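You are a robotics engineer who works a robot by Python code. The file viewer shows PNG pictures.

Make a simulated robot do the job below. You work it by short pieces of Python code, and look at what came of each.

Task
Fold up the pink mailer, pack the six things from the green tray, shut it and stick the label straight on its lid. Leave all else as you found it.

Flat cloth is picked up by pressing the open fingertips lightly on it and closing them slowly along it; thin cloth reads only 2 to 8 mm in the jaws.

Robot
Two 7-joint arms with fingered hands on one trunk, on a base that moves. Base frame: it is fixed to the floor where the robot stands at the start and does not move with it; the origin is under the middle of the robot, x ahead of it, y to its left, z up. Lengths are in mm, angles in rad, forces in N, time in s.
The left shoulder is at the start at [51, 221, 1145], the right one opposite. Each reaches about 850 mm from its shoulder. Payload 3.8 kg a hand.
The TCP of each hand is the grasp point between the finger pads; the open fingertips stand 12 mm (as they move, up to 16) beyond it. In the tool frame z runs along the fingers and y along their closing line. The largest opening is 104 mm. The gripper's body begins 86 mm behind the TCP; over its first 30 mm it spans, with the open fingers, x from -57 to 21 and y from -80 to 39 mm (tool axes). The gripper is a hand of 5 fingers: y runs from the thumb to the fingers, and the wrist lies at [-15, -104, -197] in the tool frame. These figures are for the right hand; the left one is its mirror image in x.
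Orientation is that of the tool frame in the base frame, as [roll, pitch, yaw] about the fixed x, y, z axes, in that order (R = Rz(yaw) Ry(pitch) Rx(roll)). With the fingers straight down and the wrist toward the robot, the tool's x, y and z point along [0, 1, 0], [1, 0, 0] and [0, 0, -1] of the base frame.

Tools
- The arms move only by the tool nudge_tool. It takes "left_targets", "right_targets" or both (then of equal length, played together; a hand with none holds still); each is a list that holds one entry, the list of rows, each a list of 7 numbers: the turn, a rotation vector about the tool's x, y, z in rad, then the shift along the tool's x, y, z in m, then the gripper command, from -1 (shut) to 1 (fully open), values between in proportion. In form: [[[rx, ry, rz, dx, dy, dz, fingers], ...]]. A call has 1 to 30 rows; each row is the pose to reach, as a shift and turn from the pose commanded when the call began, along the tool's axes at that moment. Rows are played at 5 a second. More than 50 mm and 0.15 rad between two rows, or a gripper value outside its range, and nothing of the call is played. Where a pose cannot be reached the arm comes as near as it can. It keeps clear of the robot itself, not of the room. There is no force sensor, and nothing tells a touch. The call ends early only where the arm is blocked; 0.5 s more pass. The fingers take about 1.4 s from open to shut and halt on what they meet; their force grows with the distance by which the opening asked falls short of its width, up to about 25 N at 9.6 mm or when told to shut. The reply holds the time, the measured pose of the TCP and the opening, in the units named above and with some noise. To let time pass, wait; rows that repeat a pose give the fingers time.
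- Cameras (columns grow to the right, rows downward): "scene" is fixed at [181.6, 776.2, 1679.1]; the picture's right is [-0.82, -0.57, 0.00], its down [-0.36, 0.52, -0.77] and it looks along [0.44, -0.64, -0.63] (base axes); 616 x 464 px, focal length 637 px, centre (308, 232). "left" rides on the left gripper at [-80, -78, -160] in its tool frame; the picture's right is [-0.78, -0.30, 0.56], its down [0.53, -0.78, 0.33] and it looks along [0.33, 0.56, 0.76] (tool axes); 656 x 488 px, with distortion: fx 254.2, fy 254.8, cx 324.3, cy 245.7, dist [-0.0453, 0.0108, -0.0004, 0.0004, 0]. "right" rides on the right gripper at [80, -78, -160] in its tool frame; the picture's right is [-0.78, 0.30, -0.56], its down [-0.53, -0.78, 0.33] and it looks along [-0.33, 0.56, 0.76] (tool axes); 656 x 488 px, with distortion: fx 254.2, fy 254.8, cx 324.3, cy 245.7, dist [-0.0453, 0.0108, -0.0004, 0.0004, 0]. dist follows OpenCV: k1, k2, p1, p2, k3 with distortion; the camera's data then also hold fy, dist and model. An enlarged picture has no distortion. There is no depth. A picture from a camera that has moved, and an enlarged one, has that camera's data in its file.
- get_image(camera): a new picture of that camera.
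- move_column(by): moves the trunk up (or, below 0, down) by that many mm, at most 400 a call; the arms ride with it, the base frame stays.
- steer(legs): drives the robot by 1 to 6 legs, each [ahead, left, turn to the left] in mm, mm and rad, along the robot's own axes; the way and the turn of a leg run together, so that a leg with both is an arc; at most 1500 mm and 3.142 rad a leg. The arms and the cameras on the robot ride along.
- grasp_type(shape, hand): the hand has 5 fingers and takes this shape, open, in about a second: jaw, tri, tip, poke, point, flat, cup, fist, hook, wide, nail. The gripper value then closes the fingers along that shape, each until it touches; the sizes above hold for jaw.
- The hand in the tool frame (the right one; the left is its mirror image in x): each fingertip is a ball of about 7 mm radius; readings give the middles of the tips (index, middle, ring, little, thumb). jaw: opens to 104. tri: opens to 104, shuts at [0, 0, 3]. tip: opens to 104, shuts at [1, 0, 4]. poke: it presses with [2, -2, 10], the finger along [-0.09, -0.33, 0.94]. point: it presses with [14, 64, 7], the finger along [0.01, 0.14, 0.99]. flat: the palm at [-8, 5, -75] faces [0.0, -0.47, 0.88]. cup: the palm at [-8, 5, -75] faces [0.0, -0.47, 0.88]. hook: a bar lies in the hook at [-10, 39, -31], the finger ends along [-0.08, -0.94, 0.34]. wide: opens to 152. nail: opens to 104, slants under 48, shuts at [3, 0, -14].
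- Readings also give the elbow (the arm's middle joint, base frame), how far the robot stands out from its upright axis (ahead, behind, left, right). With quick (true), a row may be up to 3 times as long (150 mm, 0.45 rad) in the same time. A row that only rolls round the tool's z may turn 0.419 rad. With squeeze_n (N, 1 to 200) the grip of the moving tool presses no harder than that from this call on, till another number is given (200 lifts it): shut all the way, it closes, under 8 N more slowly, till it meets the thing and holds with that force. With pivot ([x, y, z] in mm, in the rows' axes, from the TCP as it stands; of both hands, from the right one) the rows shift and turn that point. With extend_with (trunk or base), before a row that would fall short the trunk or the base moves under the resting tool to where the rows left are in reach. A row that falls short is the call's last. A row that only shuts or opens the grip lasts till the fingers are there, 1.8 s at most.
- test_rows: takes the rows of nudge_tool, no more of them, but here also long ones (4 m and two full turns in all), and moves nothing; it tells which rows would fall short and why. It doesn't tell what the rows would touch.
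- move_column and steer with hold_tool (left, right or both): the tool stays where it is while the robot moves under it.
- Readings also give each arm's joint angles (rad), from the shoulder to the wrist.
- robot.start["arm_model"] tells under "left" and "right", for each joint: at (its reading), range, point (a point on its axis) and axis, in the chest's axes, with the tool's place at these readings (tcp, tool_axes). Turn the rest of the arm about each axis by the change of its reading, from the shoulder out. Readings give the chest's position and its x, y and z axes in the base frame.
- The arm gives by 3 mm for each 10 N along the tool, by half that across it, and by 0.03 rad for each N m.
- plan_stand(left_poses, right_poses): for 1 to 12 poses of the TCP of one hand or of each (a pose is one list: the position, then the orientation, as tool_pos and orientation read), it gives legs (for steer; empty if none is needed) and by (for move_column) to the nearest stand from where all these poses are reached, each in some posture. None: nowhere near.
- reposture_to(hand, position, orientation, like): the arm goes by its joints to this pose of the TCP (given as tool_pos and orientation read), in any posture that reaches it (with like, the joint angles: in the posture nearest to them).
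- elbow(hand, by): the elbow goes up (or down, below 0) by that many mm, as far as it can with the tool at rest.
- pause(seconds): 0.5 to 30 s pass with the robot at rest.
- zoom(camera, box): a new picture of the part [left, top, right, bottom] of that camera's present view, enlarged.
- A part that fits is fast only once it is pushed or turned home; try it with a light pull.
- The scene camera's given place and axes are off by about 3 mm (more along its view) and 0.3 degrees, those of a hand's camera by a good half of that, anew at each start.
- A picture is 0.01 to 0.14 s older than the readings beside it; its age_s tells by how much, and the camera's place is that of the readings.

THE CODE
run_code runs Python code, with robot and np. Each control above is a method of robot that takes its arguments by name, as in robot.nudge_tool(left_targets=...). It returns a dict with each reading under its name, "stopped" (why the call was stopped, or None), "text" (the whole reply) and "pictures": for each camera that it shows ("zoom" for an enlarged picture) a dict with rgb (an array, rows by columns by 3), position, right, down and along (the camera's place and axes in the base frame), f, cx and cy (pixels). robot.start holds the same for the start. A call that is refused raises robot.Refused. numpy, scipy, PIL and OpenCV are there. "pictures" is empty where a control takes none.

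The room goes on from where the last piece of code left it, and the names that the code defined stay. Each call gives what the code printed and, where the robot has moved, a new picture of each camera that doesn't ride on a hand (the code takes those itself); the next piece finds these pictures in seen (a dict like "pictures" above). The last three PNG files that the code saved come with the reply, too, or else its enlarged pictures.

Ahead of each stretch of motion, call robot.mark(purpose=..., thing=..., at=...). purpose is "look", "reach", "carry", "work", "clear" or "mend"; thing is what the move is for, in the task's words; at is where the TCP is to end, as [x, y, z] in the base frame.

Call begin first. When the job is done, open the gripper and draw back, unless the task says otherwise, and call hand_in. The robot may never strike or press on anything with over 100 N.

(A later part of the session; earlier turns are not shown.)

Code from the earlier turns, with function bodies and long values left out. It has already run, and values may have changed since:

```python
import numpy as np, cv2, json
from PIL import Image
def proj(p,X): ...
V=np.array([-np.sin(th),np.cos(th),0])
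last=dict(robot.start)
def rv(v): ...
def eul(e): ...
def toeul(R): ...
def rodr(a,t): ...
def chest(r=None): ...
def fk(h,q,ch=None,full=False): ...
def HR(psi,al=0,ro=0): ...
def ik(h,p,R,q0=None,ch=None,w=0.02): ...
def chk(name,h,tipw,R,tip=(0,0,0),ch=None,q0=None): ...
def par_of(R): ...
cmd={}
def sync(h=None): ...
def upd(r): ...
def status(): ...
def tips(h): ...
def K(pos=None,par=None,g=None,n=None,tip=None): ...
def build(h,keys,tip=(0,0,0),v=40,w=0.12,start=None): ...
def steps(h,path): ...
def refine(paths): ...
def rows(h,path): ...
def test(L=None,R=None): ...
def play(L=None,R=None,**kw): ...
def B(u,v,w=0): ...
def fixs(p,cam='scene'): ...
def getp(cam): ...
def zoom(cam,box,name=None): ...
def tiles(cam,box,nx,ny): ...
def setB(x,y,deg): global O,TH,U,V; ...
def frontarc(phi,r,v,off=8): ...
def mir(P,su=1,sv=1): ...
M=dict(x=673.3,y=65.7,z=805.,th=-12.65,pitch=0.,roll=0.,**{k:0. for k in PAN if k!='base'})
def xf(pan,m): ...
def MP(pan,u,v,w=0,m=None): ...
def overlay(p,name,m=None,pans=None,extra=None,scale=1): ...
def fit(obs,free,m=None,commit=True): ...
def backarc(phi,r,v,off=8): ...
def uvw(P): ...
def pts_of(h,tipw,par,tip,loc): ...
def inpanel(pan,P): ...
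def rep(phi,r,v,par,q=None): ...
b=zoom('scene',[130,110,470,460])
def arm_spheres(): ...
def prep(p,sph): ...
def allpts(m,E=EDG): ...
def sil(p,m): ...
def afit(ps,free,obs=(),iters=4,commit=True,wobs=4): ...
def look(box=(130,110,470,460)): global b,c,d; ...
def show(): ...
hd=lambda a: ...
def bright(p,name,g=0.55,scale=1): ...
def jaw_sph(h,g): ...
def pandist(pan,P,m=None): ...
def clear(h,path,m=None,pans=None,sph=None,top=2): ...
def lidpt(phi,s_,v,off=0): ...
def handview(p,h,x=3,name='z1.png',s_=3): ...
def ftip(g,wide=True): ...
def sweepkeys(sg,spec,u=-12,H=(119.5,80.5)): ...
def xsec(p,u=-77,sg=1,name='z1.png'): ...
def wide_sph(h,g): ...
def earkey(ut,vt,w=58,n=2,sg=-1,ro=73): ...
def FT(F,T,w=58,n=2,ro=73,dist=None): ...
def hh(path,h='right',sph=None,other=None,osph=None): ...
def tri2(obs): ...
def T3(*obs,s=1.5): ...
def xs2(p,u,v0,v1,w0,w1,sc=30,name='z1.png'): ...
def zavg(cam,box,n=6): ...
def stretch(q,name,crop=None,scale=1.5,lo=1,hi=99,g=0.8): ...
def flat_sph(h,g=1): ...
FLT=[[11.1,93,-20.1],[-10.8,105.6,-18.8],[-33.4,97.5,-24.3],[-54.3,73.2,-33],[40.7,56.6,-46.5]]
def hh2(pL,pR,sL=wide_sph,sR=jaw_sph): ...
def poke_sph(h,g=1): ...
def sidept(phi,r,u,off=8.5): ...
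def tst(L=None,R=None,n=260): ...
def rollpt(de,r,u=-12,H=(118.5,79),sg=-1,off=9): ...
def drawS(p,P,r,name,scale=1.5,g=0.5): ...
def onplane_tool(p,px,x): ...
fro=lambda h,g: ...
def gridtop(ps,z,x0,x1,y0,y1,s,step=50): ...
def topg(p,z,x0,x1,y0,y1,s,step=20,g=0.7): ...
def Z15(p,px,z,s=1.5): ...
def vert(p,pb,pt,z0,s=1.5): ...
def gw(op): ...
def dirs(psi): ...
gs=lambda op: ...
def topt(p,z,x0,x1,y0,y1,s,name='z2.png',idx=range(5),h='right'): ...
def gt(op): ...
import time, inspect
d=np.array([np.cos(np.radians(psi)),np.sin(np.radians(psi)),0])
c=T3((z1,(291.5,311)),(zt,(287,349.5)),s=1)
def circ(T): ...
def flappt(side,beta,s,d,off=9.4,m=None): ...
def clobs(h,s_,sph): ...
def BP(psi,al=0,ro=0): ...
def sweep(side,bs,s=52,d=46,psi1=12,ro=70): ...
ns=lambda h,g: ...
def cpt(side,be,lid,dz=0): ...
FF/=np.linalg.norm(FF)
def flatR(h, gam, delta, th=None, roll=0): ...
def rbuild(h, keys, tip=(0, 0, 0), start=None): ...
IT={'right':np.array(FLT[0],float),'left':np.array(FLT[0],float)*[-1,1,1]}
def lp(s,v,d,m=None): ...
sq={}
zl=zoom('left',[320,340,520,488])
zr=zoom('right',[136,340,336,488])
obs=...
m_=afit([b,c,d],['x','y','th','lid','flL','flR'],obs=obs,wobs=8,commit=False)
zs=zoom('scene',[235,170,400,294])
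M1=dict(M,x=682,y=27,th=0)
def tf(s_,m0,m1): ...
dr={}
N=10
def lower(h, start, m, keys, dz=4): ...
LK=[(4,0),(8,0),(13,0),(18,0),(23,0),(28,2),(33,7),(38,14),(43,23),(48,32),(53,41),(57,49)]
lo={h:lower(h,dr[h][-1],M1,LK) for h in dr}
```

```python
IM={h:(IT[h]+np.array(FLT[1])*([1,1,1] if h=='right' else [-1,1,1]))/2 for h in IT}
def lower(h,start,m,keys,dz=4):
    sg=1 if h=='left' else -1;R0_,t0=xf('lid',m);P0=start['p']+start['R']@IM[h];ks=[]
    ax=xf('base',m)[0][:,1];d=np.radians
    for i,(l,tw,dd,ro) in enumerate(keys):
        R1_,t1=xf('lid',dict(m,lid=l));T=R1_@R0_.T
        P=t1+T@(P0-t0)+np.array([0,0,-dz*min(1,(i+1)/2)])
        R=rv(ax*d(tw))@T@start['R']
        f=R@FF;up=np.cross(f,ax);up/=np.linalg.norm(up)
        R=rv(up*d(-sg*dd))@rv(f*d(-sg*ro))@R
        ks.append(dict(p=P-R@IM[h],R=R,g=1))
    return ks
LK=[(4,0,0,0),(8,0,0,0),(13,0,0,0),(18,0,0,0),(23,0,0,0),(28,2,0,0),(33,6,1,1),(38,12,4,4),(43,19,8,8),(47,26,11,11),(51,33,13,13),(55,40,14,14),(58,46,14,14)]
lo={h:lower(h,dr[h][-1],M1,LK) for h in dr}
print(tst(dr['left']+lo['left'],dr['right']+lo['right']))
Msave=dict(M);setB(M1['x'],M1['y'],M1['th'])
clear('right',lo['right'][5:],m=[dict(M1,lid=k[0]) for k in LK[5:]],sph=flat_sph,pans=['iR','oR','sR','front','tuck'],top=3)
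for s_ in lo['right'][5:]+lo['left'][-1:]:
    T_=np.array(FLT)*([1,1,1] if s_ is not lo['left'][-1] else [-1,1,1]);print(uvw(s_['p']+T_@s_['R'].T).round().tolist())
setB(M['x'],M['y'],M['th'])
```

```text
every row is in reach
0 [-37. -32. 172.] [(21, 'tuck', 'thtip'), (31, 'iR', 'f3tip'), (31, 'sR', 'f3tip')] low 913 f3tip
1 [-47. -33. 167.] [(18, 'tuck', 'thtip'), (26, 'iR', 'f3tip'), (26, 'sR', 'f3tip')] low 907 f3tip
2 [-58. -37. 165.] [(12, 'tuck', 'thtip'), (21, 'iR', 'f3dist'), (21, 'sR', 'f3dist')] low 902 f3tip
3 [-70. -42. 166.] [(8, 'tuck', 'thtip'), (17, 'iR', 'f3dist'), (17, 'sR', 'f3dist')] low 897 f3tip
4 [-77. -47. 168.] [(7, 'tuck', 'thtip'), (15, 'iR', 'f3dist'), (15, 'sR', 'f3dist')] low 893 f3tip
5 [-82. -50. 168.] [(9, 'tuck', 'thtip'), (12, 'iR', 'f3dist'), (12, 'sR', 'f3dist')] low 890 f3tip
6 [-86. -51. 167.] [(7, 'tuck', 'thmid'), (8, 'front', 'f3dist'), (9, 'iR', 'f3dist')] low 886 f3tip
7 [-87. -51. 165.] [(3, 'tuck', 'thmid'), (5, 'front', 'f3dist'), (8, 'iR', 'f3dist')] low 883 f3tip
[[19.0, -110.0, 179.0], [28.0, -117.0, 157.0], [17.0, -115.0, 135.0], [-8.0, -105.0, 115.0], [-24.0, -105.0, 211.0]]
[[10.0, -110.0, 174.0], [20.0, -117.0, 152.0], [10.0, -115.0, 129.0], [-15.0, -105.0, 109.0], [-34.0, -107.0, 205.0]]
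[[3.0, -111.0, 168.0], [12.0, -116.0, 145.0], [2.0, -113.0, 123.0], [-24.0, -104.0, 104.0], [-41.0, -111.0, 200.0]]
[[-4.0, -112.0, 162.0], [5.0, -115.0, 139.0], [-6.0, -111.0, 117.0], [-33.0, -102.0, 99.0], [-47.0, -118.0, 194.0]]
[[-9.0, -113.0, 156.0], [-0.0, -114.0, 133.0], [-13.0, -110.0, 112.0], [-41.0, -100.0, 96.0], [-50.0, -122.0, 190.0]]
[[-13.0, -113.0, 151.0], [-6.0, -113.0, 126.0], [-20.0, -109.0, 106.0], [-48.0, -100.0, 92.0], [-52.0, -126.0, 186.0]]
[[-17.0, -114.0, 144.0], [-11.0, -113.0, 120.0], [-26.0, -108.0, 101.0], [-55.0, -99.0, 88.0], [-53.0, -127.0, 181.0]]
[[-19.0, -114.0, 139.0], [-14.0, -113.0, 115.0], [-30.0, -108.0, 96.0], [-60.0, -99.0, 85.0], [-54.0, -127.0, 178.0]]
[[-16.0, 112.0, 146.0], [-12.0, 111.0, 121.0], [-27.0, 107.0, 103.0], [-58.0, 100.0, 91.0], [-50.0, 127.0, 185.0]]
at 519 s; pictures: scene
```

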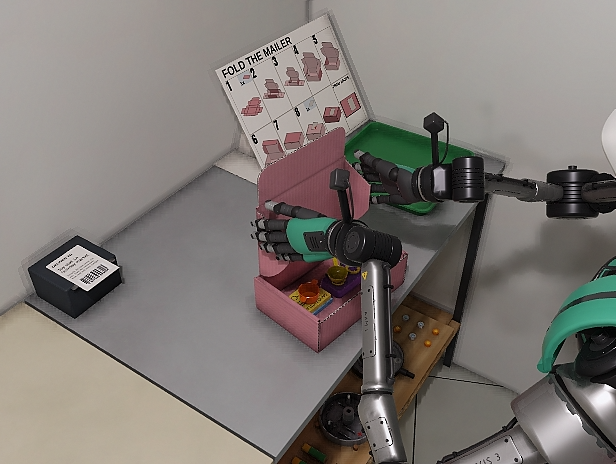

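```python
for h,sg in (('left',1),('right',-1)):
    c0=cmd[h];P=c0['p']+c0['R']@IM[h];dd=3 if h=='left' else 6
    def mk(f):
        R=rv([0,0,np.radians(-sg*dd*f)])@c0['R'];return dict(p=P-sg*4*f*V-R@IM[h],R=R,g=1)
    s0=mk(1);path=[mk(0.5),s0]
    for i in range(1,N+1):
        f=0.5-0.5*np.cos(np.pi*i/N);m=dict(M,**{k:M[k]+(M1[k]-M[k])*f for k in ('x','y','th')})
        s_=tf(s0,M,m);s_['p']=s_['p']+[0,0,-1.5*min(1,i/2)];path.append(s_)
    dr[h]=path
robot.mark(purpose="mend", thing="pink mailer (back from the table's edge)", at=dr['left'][-1]['p'].tolist())
play(dr['left'],dr['right'])
M.update(M1);setB(M['x'],M['y'],M['th'])
look((150,90,420,380));afit([b,c,d],['x','y','th','lid']);show()
print(uvw(tips('left')).round(),uvw(tips('right')).round());print(last['right_fingertips'],last['left_fingertips'])
```

```text
NOTE ["left joints allow a turn about the tool's z of: [6.283, -1.745]", "right joints allow a turn about the tool's z of: [1.745, -6.283]"]
left pos [ 695.    65.7 1022. ] par [ 85.2 -47.9 -63.7] dev [-1.9  2.6  1.1] [ 0.008 -0.003  0.008] open 96.0 q [ 0.84  0.57 -0.7   2.    0.32 -1.13  2.3 ]
right pos [ 689.   -15.1 1021.7] par [-85.5 -48.3  63.6] dev [-0.6 -3.8  2. ] [-0.005 -0.002 -0.014] open 96.1 q [ 0.91  0.64 -0.8   2.02  0.34 -1.12  2.41]
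{'x': 667.8, 'y': 26.6, 'th': -0.7, 'lid': -2.8} pts [136, 88, 102] median 1.9
[[ 86. 118. 203.]
 [ 87. 121. 179.]
 [ 68. 121. 162.]
 [ 36. 112. 154.]
 [ 60. 111. 249.]] [[  83. -119.  202.]
 [  84. -121.  178.]
 [  66. -121.  163.]
 [  34. -116.  153.]
 [  57. -111.  248.]]
[[10.8, 95.9, -25.6], [-10.8, 105.8, -18.9], [-31.7, 98.1, -24.0], [-54.4, 75.3, -34.4], [41.3, 57.2, -46.4]] [[-11.6, 95.8, -25.1], [9.9, 106.0, -19.5], [33.1, 98.3, -25.2], [54.4, 72.5, -33.1], [-41.4, 57.0, -47.4]]
at 522 s; pictures: scene, z2.png, z3.png
```

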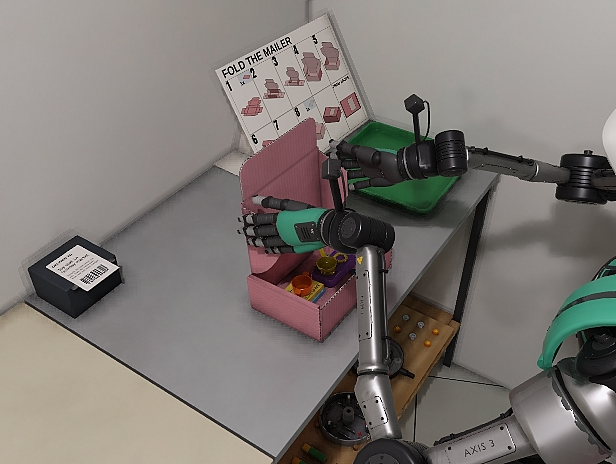

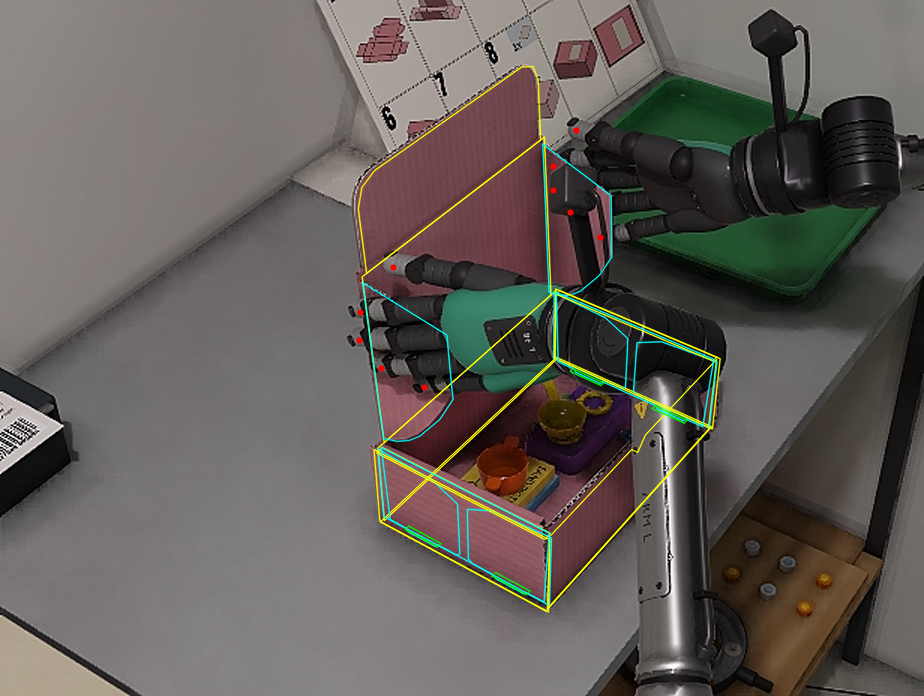

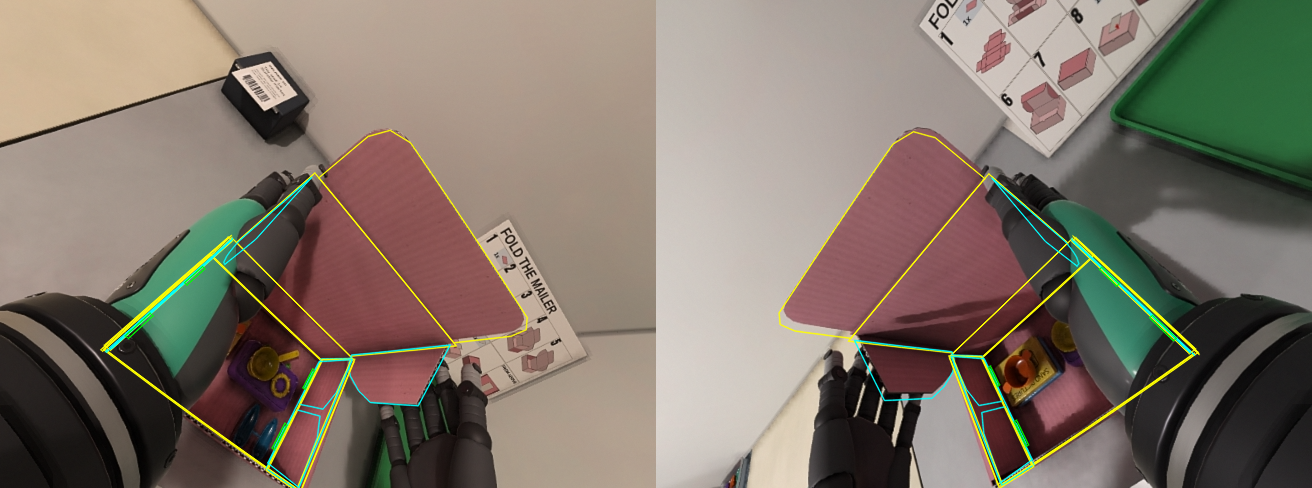

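```python
M['pitch']=4;M['lid']=2;M['z']=805+79*np.sin(np.radians(4))
m_=afit([b,c,d],['x','y','z','th','pitch','lid'],commit=False)
overlay(b,'z2.png',m=m_,scale=1.5)
print(MP('base',79,0,0,m_),MP('base',-79,0,0,m_),MP('lid',157,0,0,m_),MP('lid',157+127,0,0,m_))
```

```text
{'x': 663.4, 'y': 26.6, 'z': 807.9, 'th': -1.5, 'pitch': 3.8, 'lid': 0.2} pts [140, 89, 99] median 1.13
[742.173  24.45  802.658] [584.577  28.654 813.145] [746.963  24.322 879.511] [ 756.015   24.081 1006.188]
at 522 s; pictures: z2.png
```

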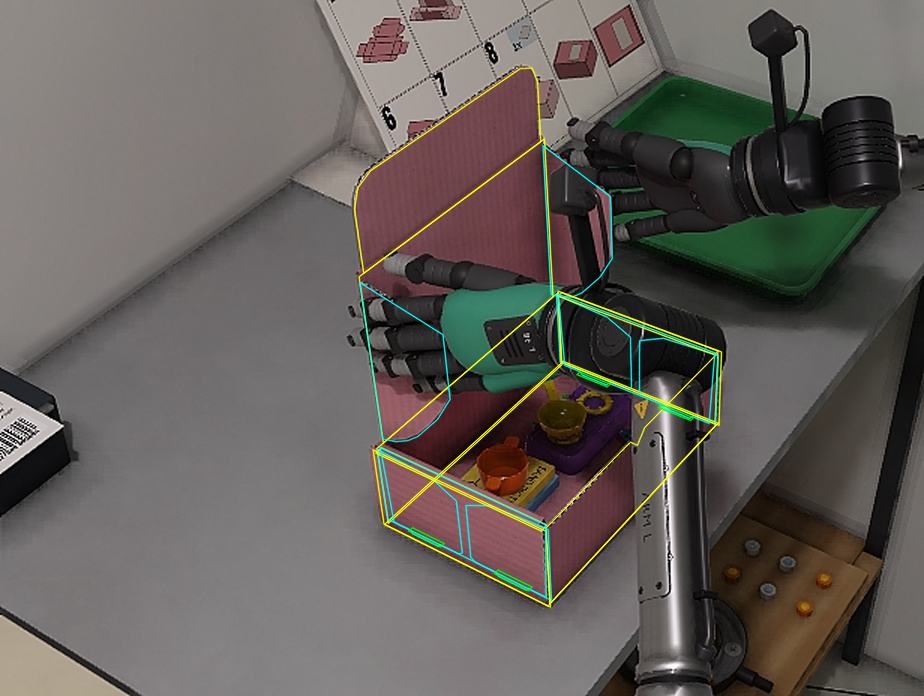

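```python
m0=dict(m_,z=m_['z']+2)
M.update(x=664.5,y=26.6,z=805,th=-1.2,pitch=0,lid=1,back=89.5);setB(M['x'],M['y'],M['th'])
def lower(h,start,m0,m,keys,dz=3):
    sg=1 if h=='left' else -1;R0_,t0=xf('lid',m0);P0=start['p']+start['R']@IM[h];ks=[]
    ax=xf('base',m)[0][:,1];d=np.radians
    for i,(l,tw,dd,ro) in enumerate(keys):
        R1_,t1=xf('lid',dict(m,lid=l));T=R1_@R0_.T
        P=t1+T@(P0-t0)+np.array([0,0,-dz*min(1,(i+1)/3)])
        R=rv(ax*d(tw))@T@start['R']
        f=R@FF;up=np.cross(f,ax);up/=np.linalg.norm(up)
        R=rv(up*d(-sg*dd))@rv(f*d(-sg*ro))@R
        ks.append(dict(p=P-R@IM[h],R=R,g=1))
    return ks
LK=[(-1.5,0,0,0),(1,0,0,0),(4,1,0,0),(8,2,0,0),(13,3,0,0),(18,4,0,0),(23,5,0,0),(28,7,0,0),(33,11,0,1),(38,17,3,3),(43,24,6,7),(47,31,9,10),(51,38,11,12),(55,45,12,13),(57,49,12,13)]
lo={h:lower(h,cmd[h],m0,M,LK) for h in dr}
print(tst(lo['left'],lo['right']))
for h in lo: clear(h,lo[h][8:],m=[dict(M,lid=k[0]) for k in LK[8:]],sph=flat_sph,pans=['iR','oR','sR','iL','oL','sL','front','tuck'],top=2)
for s_ in lo['right'][::2]: print(uvw(s_['p']+np.array(FLT)@s_['R'].T).round().tolist())
```

```text
every row is in reach
0 [-47.  37. 169.] [(13, 'tuck', 'thtip'), (29, 'iL', 'f3tip')] low 911 wrist
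1 [-58.  41. 166.] [(8, 'tuck', 'thtip'), (24, 'iL', 'f3tip')] low 906 f3tip
2 [-69.  45. 167.] [(5, 'tuck', 'thtip'), (20, 'iL', 'f3dist')] low 902 f3tip
3 [-77.  49. 169.] [(7, 'tuck', 'thtip'), (17, 'iL', 'f3dist')] low 898 f3tip
4 [-83.  52. 170.] [(11, 'tuck', 'thtip'), (14, 'iL', 'f3dist')] low 895 f3tip
5 [-87.  54. 169.] [(6, 'tuck', 'thmid'), (11, 'iL', 'f3dist')] low 891 f3tip
6 [-88.  54. 168.] [(4, 'tuck', 'thmid'), (10, 'iL', 'f3dist')] low 889 f3tip
0 [-51. -37. 165.] [(14, 'tuck', 'thtip'), (28, 'iR', 'f3tip')] low 910 f3tip
1 [-62. -41. 163.] [(8, 'tuck', 'thtip'), (23, 'iR', 'f3tip')] low 905 f3tip
2 [-73. -45. 164.] [(4, 'tuck', 'thtip'), (19, 'iR', 'f3dist')] low 900 f3tip
3 [-80. -49. 166.] [(4, 'tuck', 'thtip'), (16, 'iR', 'f3dist')] low 896 f3tip
4 [-86. -52. 167.] [(8, 'tuck', 'thtip'), (13, 'iR', 'f3dist')] low 893 f3tip
5 [-90. -54. 166.] [(6, 'tuck', 'thmid'), (10, 'iR', 'f3dist')] low 889 f3tip
6 [-91. -54. 166.] [(4, 'tuck', 'thmid'), (9, 'iR', 'f3dist')] low 887 f3tip
[[82.0, -107.0, 199.0], [83.0, -114.0, 175.0], [65.0, -115.0, 158.0], [33.0, -109.0, 149.0], [53.0, -106.0, 244.0]]
[[70.0, -107.0, 197.0], [73.0, -114.0, 173.0], [56.0, -115.0, 155.0], [26.0, -109.0, 143.0], [38.0, -106.0, 240.0]]
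[[51.0, -107.0, 194.0], [57.0, -114.0, 170.0], [43.0, -115.0, 150.0], [14.0, -109.0, 135.0], [14.0, -106.0, 232.0]]
[[31.0, -107.0, 187.0], [41.0, -114.0, 165.0], [29.0, -115.0, 143.0], [2.0, -109.0, 124.0], [-11.0, -106.0, 220.0]]
[[14.0, -107.0, 178.0], [24.0, -114.0, 156.0], [14.0, -114.0, 133.0], [-11.0, -108.0, 113.0], [-31.0, -107.0, 208.0]]
[[-1.0, -109.0, 166.0], [9.0, -112.0, 143.0], [-2.0, -111.0, 121.0], [-29.0, -105.0, 102.0], [-44.0, -116.0, 198.0]]
[[-11.0, -110.0, 155.0], [-3.0, -111.0, 131.0], [-16.0, -109.0, 111.0], [-45.0, -103.0, 95.0], [-49.0, -124.0, 190.0]]
[[-16.0, -111.0, 146.0], [-11.0, -110.0, 122.0], [-26.0, -108.0, 103.0], [-56.0, -103.0, 90.0], [-52.0, -125.0, 184.0]]
at 522 s; pictures: scene
```

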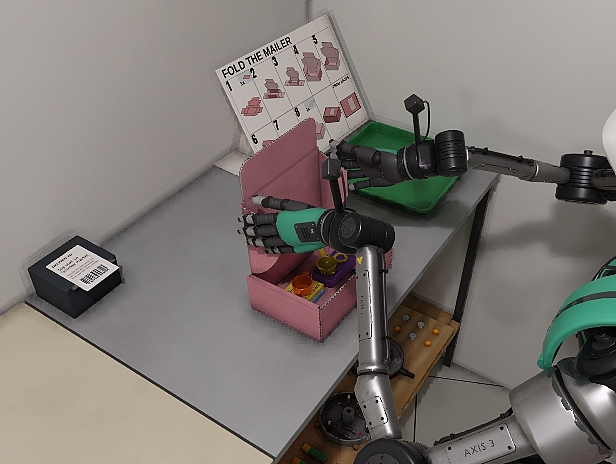

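```python
robot.mark(purpose="work", thing="pink mailer (lid down, flaps in)", at=lo['left'][-1]['p'].tolist())
play(lo['left'][:6],lo['right'][:6])
M['lid']=18
look((150,90,420,380));m_=afit([b,c,d],['x','y','th','lid']);show()
print(uvw(tips('left')).round(),uvw(tips('right')).round())
zl=zoom('left',[280,320,500,488]);zr=zoom('right',[156,320,376,488])
Image.fromarray(np.hstack([bright(zl,'z1.png',0.7) if False else zl['rgb'],zr['rgb']])).save('z1.png')
```

```text
NOTE ["left joints allow a turn about the tool's z of: [0.698, -2.094]", "right joints allow a turn about the tool's z of: [2.094, -0.873]"]
left pos [644.   66.7 996.9] par [ 78.7 -40.8 -81.2] dev [-1.6  2.2  2.9] [ 0.007 -0.005  0.01 ] open 96.0 q [ 0.5   0.64 -0.7   2.17 -0.23 -0.85  2.5 ]
right pos [640.  -13.9 992.9] par [-71.7 -34.5  80.8] dev [ 0.5 -3.9  1.6] [-0.007 -0.002 -0.013] open 0.0 q [ 0.6   0.71 -0.82  2.17 -0.24 -0.87  2.61]
{'x': 663.3, 'y': 25.7, 'th': 0.0, 'lid': 16.2} pts [174, 117, 85] median 1.68
[[ 42. 119. 197.]
 [ 50. 122. 174.]
 [ 38. 121. 152.]
 [ 11. 119. 134.]
 [  3. 112. 233.]] [[  39. -117.  194.]
 [  47. -119.  170.]
 [  35. -120.  150.]
 [   7. -117.  132.]
 [   0. -110.  228.]]
at 524 s; pictures: scene, z2.png, z3.png, z1.png
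```

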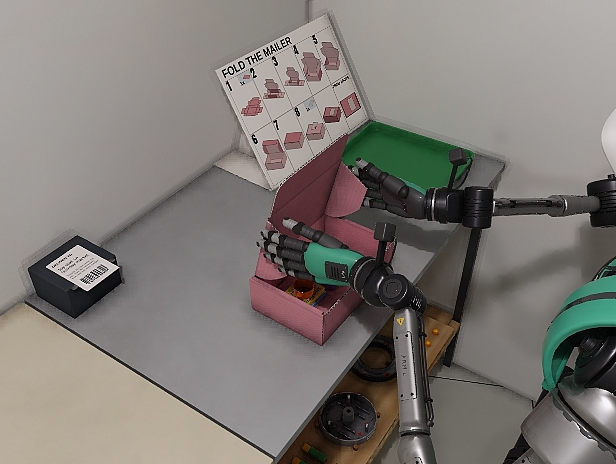

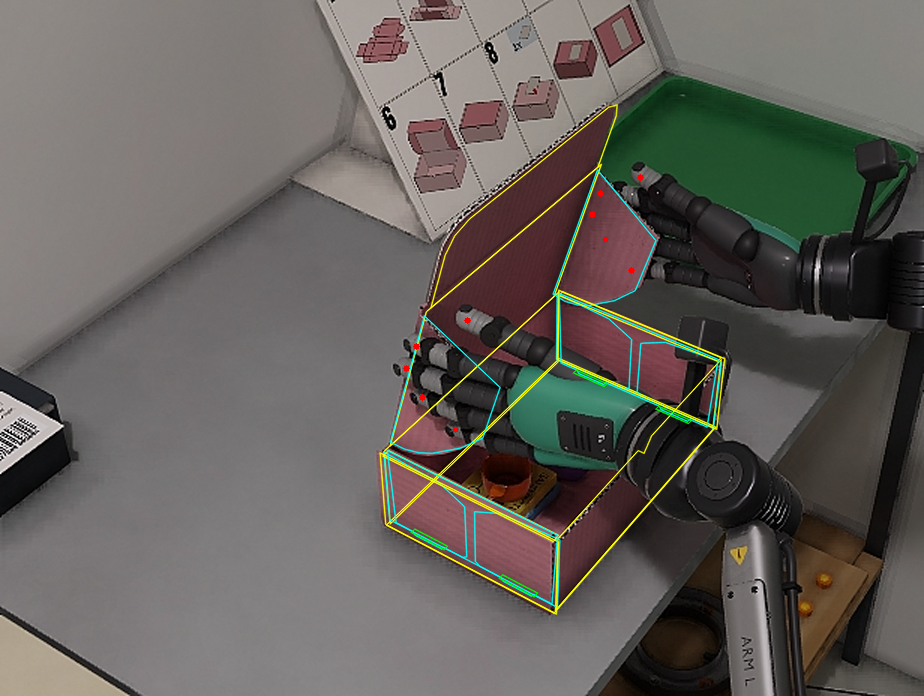

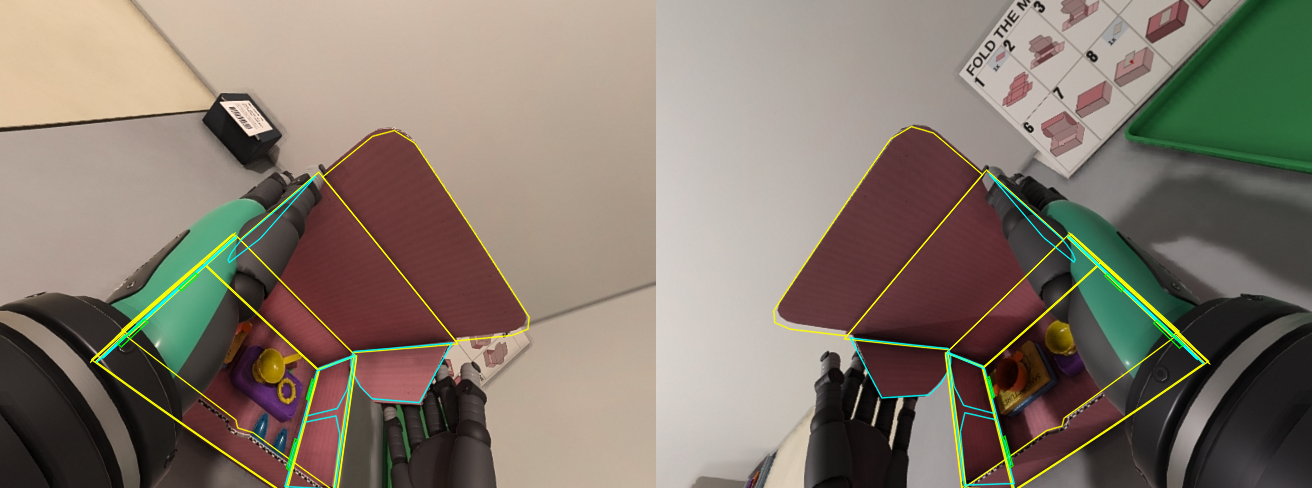

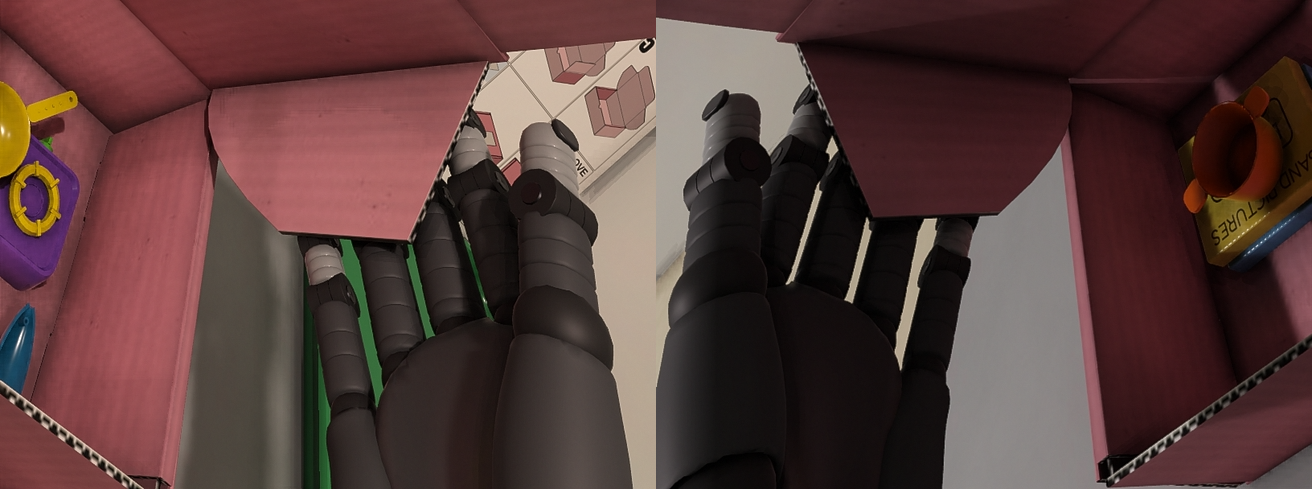

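```python
play(lo['left'][6:10],lo['right'][6:10])
M['lid']=36
look((150,90,420,380));m_=afit([b,c,d],['x','y','th','lid']);show()
print(uvw(tips('left')).round(),uvw(tips('right')).round())
zl=zoom('left',[260,300,500,488]);zr=zoom('right',[156,300,396,488])
Image.fromarray(np.hstack([zl['rgb'],zr['rgb']])).save('z1.png')
```

```text
NOTE ["left joints allow a turn about the tool's z of: [0.524, -2.269]", "right joints allow a turn about the tool's z of: [2.269, -0.349]"]
left pos [604.   70.9 973.7] par [ 139.8 -104.7  -88.1] dev [-2.9  2.1  2.4] [ 0.004 -0.003  0.013] open 0.0 q [ 0.18  0.57 -0.56  2.2  -0.52 -0.56  2.57]
right pos [601.1 -13.8 970.5] par [-97.2 -62.6  89. ] dev [-0.4 -0.9  2.5] [-0.002 -0.008 -0.016] open 0.0 q [ 0.25  0.64 -0.66  2.2  -0.59 -0.61  2.69]
{'x': 659.5, 'y': 27.7, 'th': -0.2, 'lid': 31.8} pts [186, 123, 92] median 1.85
[[  9. 118. 178.]
 [ 19. 120. 155.]
 [  9. 118. 132.]
 [-17. 112. 112.]
 [-36. 116. 208.]] [[   8. -116.  175.]
 [  18. -118.  154.]
 [   9. -117.  132.]
 [ -18. -113.  110.]
 [ -37. -113.  205.]]
at 525 s; pictures: scene, z2.png, z3.png, z1.png
```

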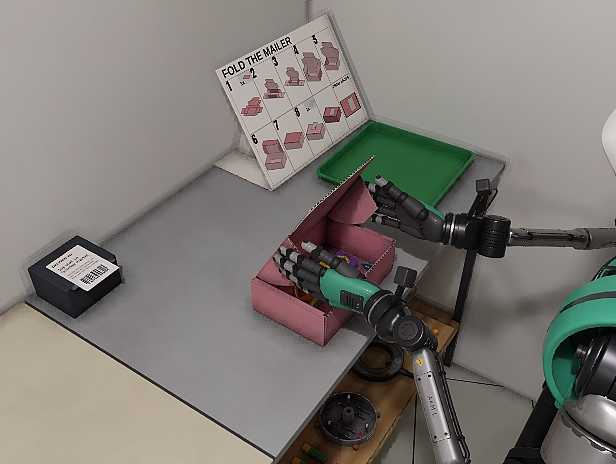

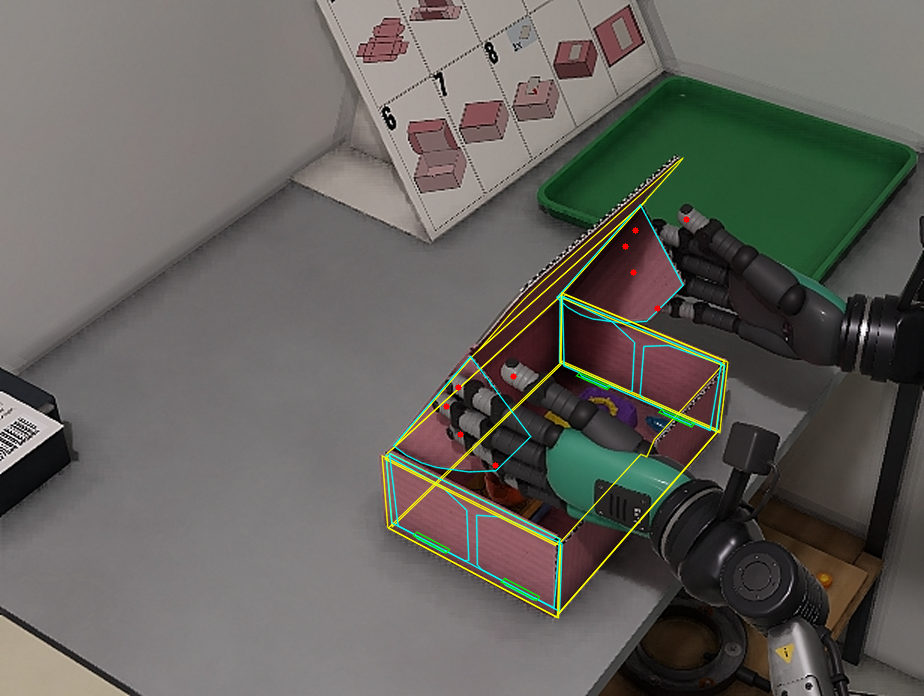

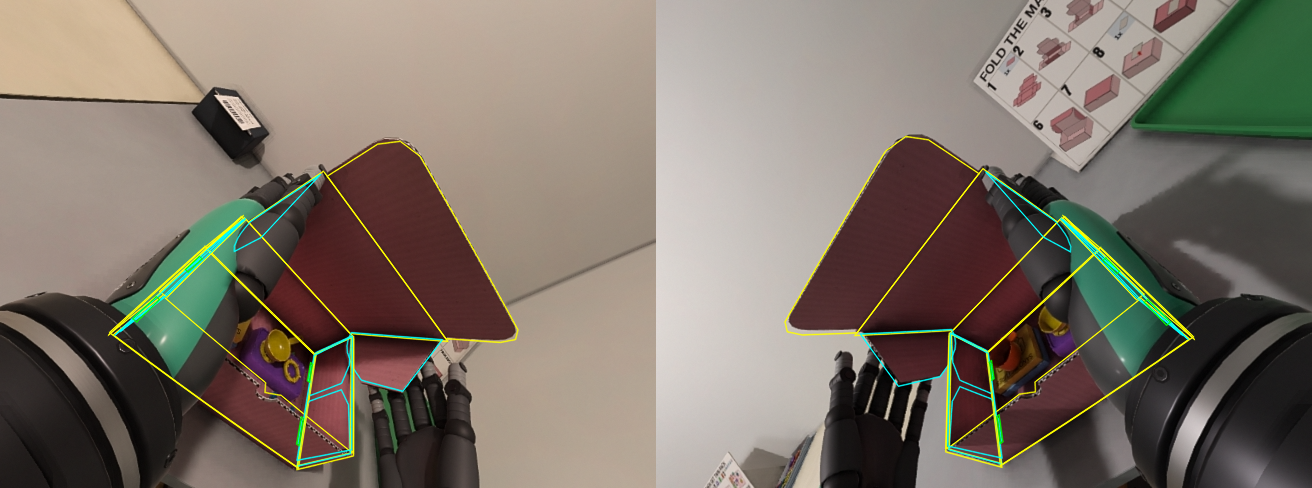

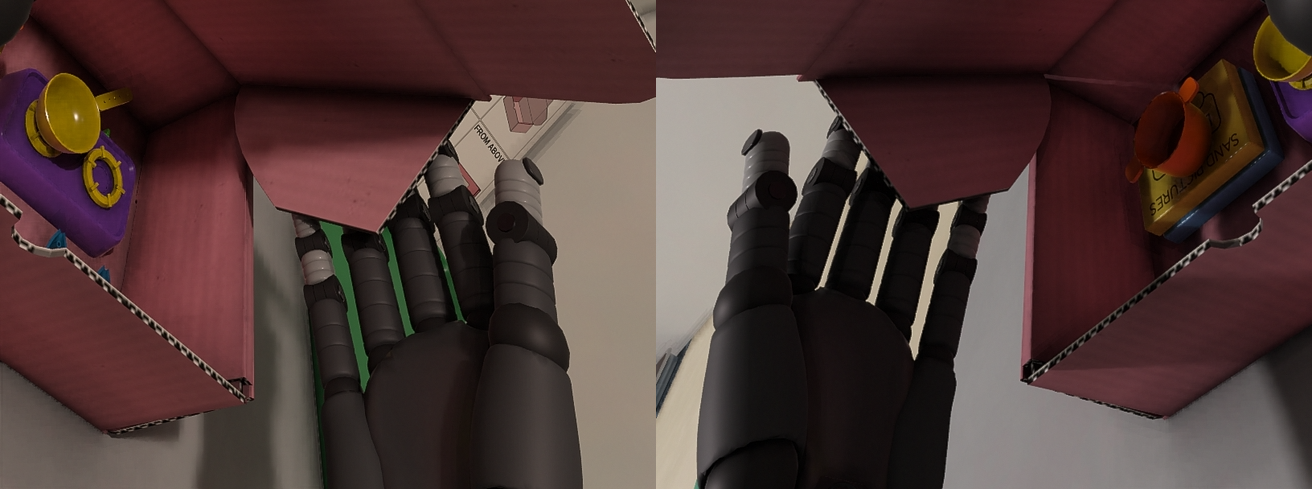

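```python
for h in lo:
    for s_ in lo[h][10:]: s_['p']=s_['p']+[-1,0,0]
play(lo['left'][10:13],lo['right'][10:13])
M['lid']=45
look((150,110,430,380));m_=afit([b,c,d],['x','y','th','lid']);show()
print(uvw(tips('left')).round(),uvw(tips('right')).round())
R0_,t0=xf('lid',M)
for h in lo: print(((tips(h)-t0)@R0_-[157,0,0]).round().tolist())
zl=zoom('left',[260,280,500,468]);zr=zoom('right',[156,280,396,468])
Image.fromarray(np.hstack([zl['rgb'],zr['rgb']])).save('z1.png')
```

```text
NOTE ["left joints allow a turn about the tool's z of: [6.283, -2.967]", "right joints allow a turn about the tool's z of: [2.967, -6.283]"]
left pos [579.   83.5 976.9] par [ 137.5 -109.8  -75.9] dev [-2.5  2.7  2.2] [ 0.005 -0.004  0.008] open 95.8 q [ 0.11  0.7  -0.47  2.27 -0.2  -0.46  2.59]
right pos [574.1 -25.4 973.8] par [-135.6 -108.4   77. ] dev [-2.1 -1.3  1.9] [-0.005 -0.009 -0.012] open 96.2 q [ 0.12  0.7  -0.51  2.28 -0.24 -0.47  2.6 ]
{'x': 655.2, 'y': 29.1, 'th': -0.7, 'lid': 27.9} pts [194, 90, 101] median 2.46
[[ -5. 118. 159.]
 [  3. 116. 135.]
 [-10. 114. 116.]
 [-38. 111.  98.]
 [-44. 128. 195.]] [[  -6. -117.  159.]
 [   2. -117.  135.]
 [ -11. -114.  115.]
 [ -40. -111.   97.]
 [ -45. -128.  192.]]
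[[112.0, 118.0, 36.0], [87.0, 116.0, 40.0], [76.0, 114.0, 60.0], [73.0, 111.0, 94.0], [162.0, 128.0, 54.0]]
[[112.0, -117.0, 37.0], [87.0, -117.0, 41.0], [75.0, -114.0, 62.0], [73.0, -111.0, 96.0], [159.0, -128.0, 57.0]]
at 528 s; pictures: scene, z2.png, z3.png, z1.png
```

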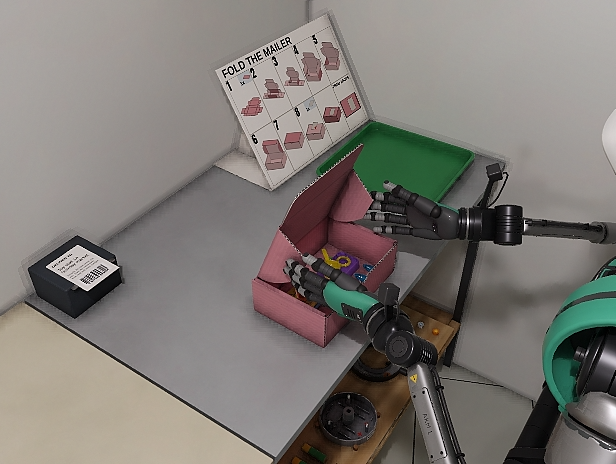

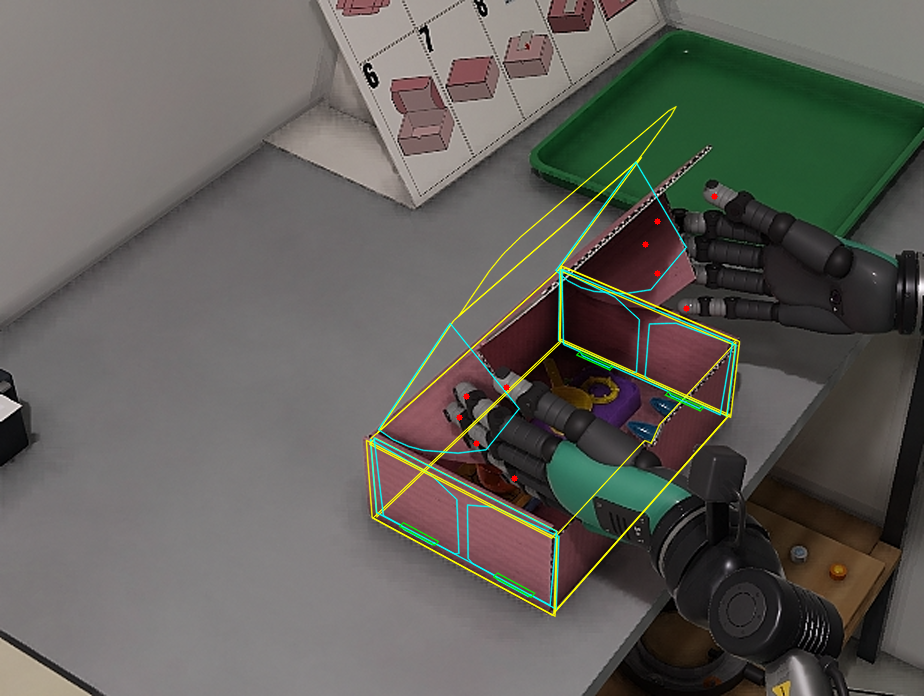

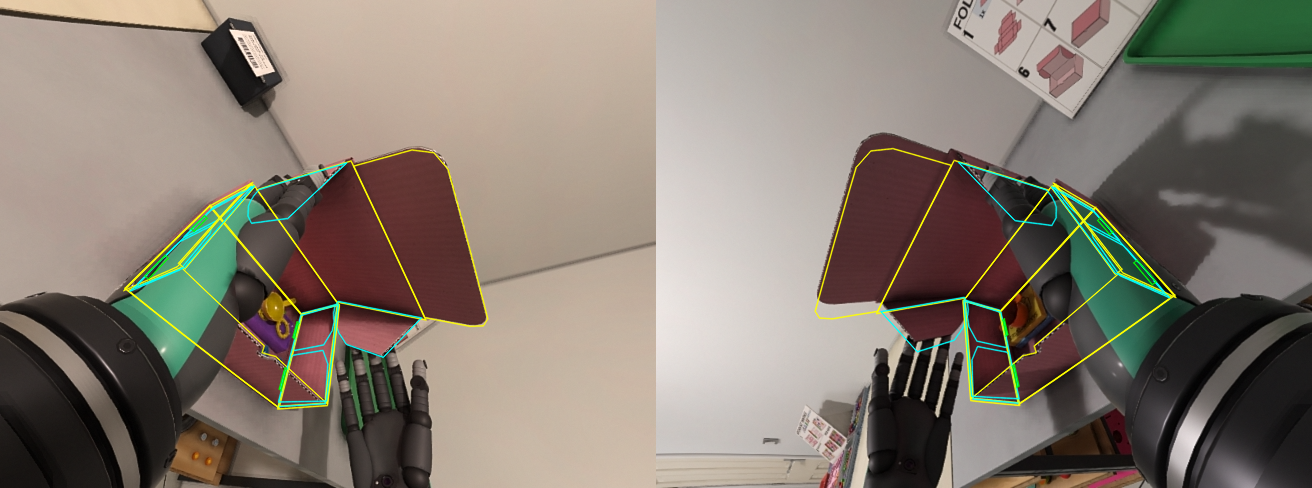

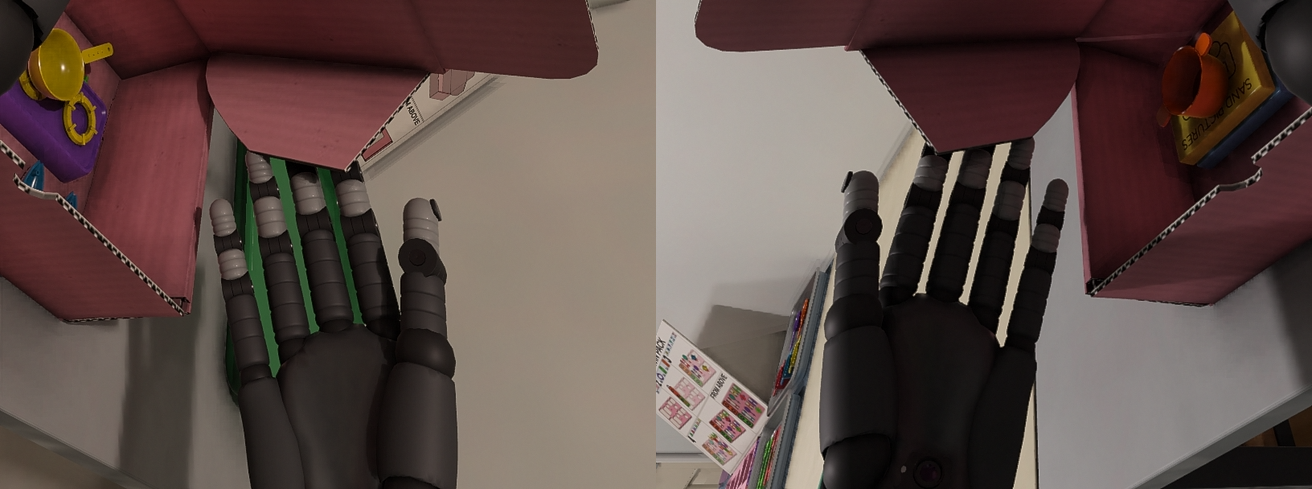

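```python
M['lid']=25
look((150,110,430,380));m_=afit([b,c,d],['x','y','th','lid','flL','flR']);show()
R0_,t0=xf('lid',M)
for h in lo: print(((tips(h)-t0)@R0_-[157,0,0]).round().tolist())
zl=zoom('left',[300,285,380,345]);zr=zoom('right',[276,285,356,345])
Image.fromarray(np.hstack([(255*(zl['rgb']/255.)**0.6).astype(np.uint8),(255*(zr['rgb']/255.)**0.6).astype(np.uint8)])).save('z1.png')
print(last['clock'] if 'clock' in last else list(last)[:5])
```

```text
{'x': 657.4, 'y': 27.5, 'th': -0.8, 'lid': 23.3, 'flL': 103.8, 'flR': 96.8} pts [197, 136, 152] median 2.23
[[110.0, 120.0, 48.0], [85.0, 118.0, 50.0], [72.0, 115.0, 68.0], [66.0, 113.0, 102.0], [158.0, 130.0, 69.0]]
[[110.0, -116.0, 48.0], [84.0, -116.0, 50.0], [71.0, -113.0, 70.0], [66.0, -109.0, 103.0], [155.0, -127.0, 71.0]]
526.1
at 528 s; pictures: z2.png, z3.png, z1.png
```

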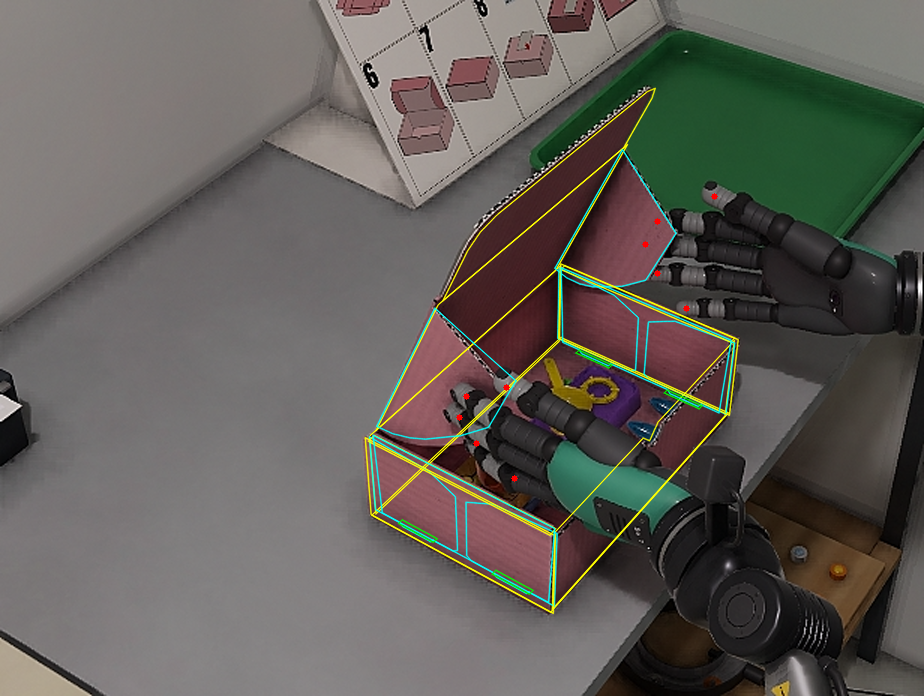

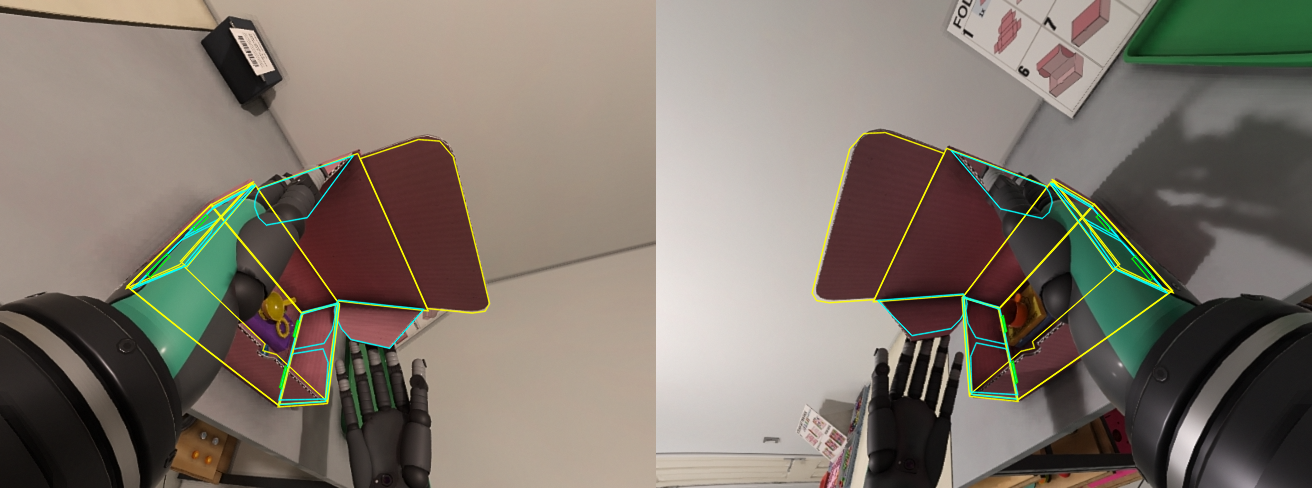

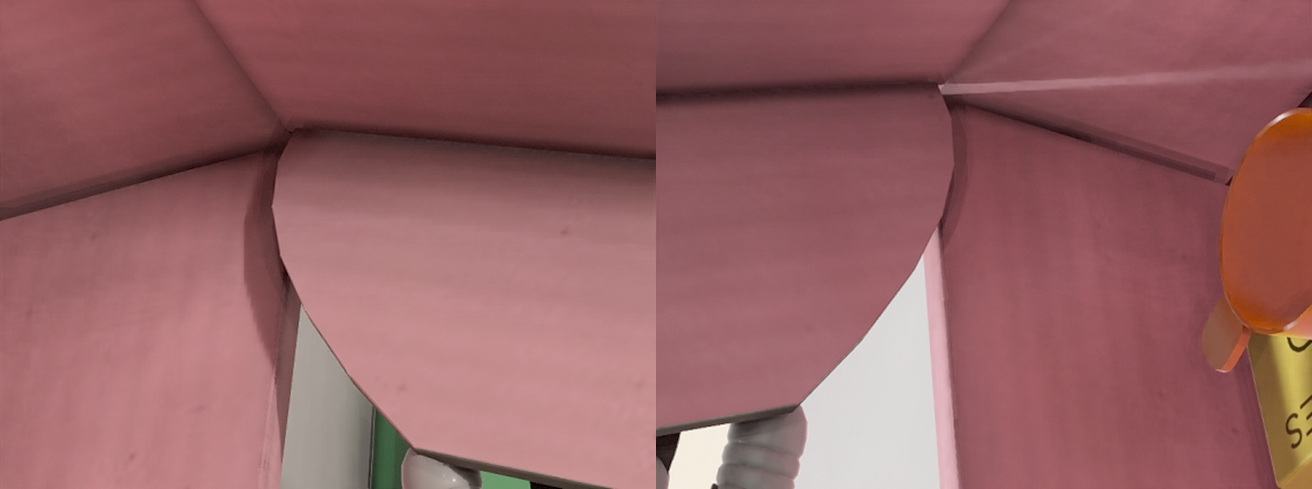

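```python
M.update(flL=97,flR=96)
def lidax(m=None):
    R0_,t0=xf('lid',m or M);return R0_[:,0],R0_[:,2]   # s direction, inner normal (d)
S_,D_=lidax()
rel={}
for h,sg in (('left',1),('right',-1)):
    c0=cmd[h]
    rel[h]=rbuild(h,[(c0['p']+sg*10*V,None,2),(c0['p']+sg*30*V-4*D_+[0,0,2],None,2),(c0['p']+sg*68*V-14*D_+[0,0,8],None,3)])
robot.mark(purpose="mend", thing="pink mailer (lid flaps, deeper grip)", at=rel['left'][-1]['p'].tolist())
play(rel['left'],rel['right'])
time.sleep(0.5)
M.update(flL=55,flR=55,lid=20)
look((150,110,430,380));m_=afit([b,c,d],['x','y','th','lid','flL','flR']);show()
```

```text
NOTE ["left joints allow a turn about the tool's z of: [6.283, -2.967]", "right joints allow a turn about the tool's z of: [2.967, -6.283]"]
left pos [592.  147.9 989.3] par [ 137.8 -110.7  -75.5] dev [-3.3 -0.7  1.2] [-0.003 -0.003 -0.002] open 95.8 q [ 0.04  0.88 -0.28  2.26 -0.   -0.33  2.61]
right pos [587.  -92.6 987.1] par [-134.8 -108.3   76.7] dev [-1.1 -0.3  1.8] [-0.002 -0.005 -0.002] open 0.0 q [ 0.04  0.89 -0.3   2.27 -0.02 -0.33  2.6 ]
{'x': 656.6, 'y': 26.4, 'th': -1.2, 'lid': 16.2, 'flL': 81.9, 'flR': 79.8} pts [219, 154, 141] median 1.62
at 529 s; pictures: scene, z2.png, z3.png
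```

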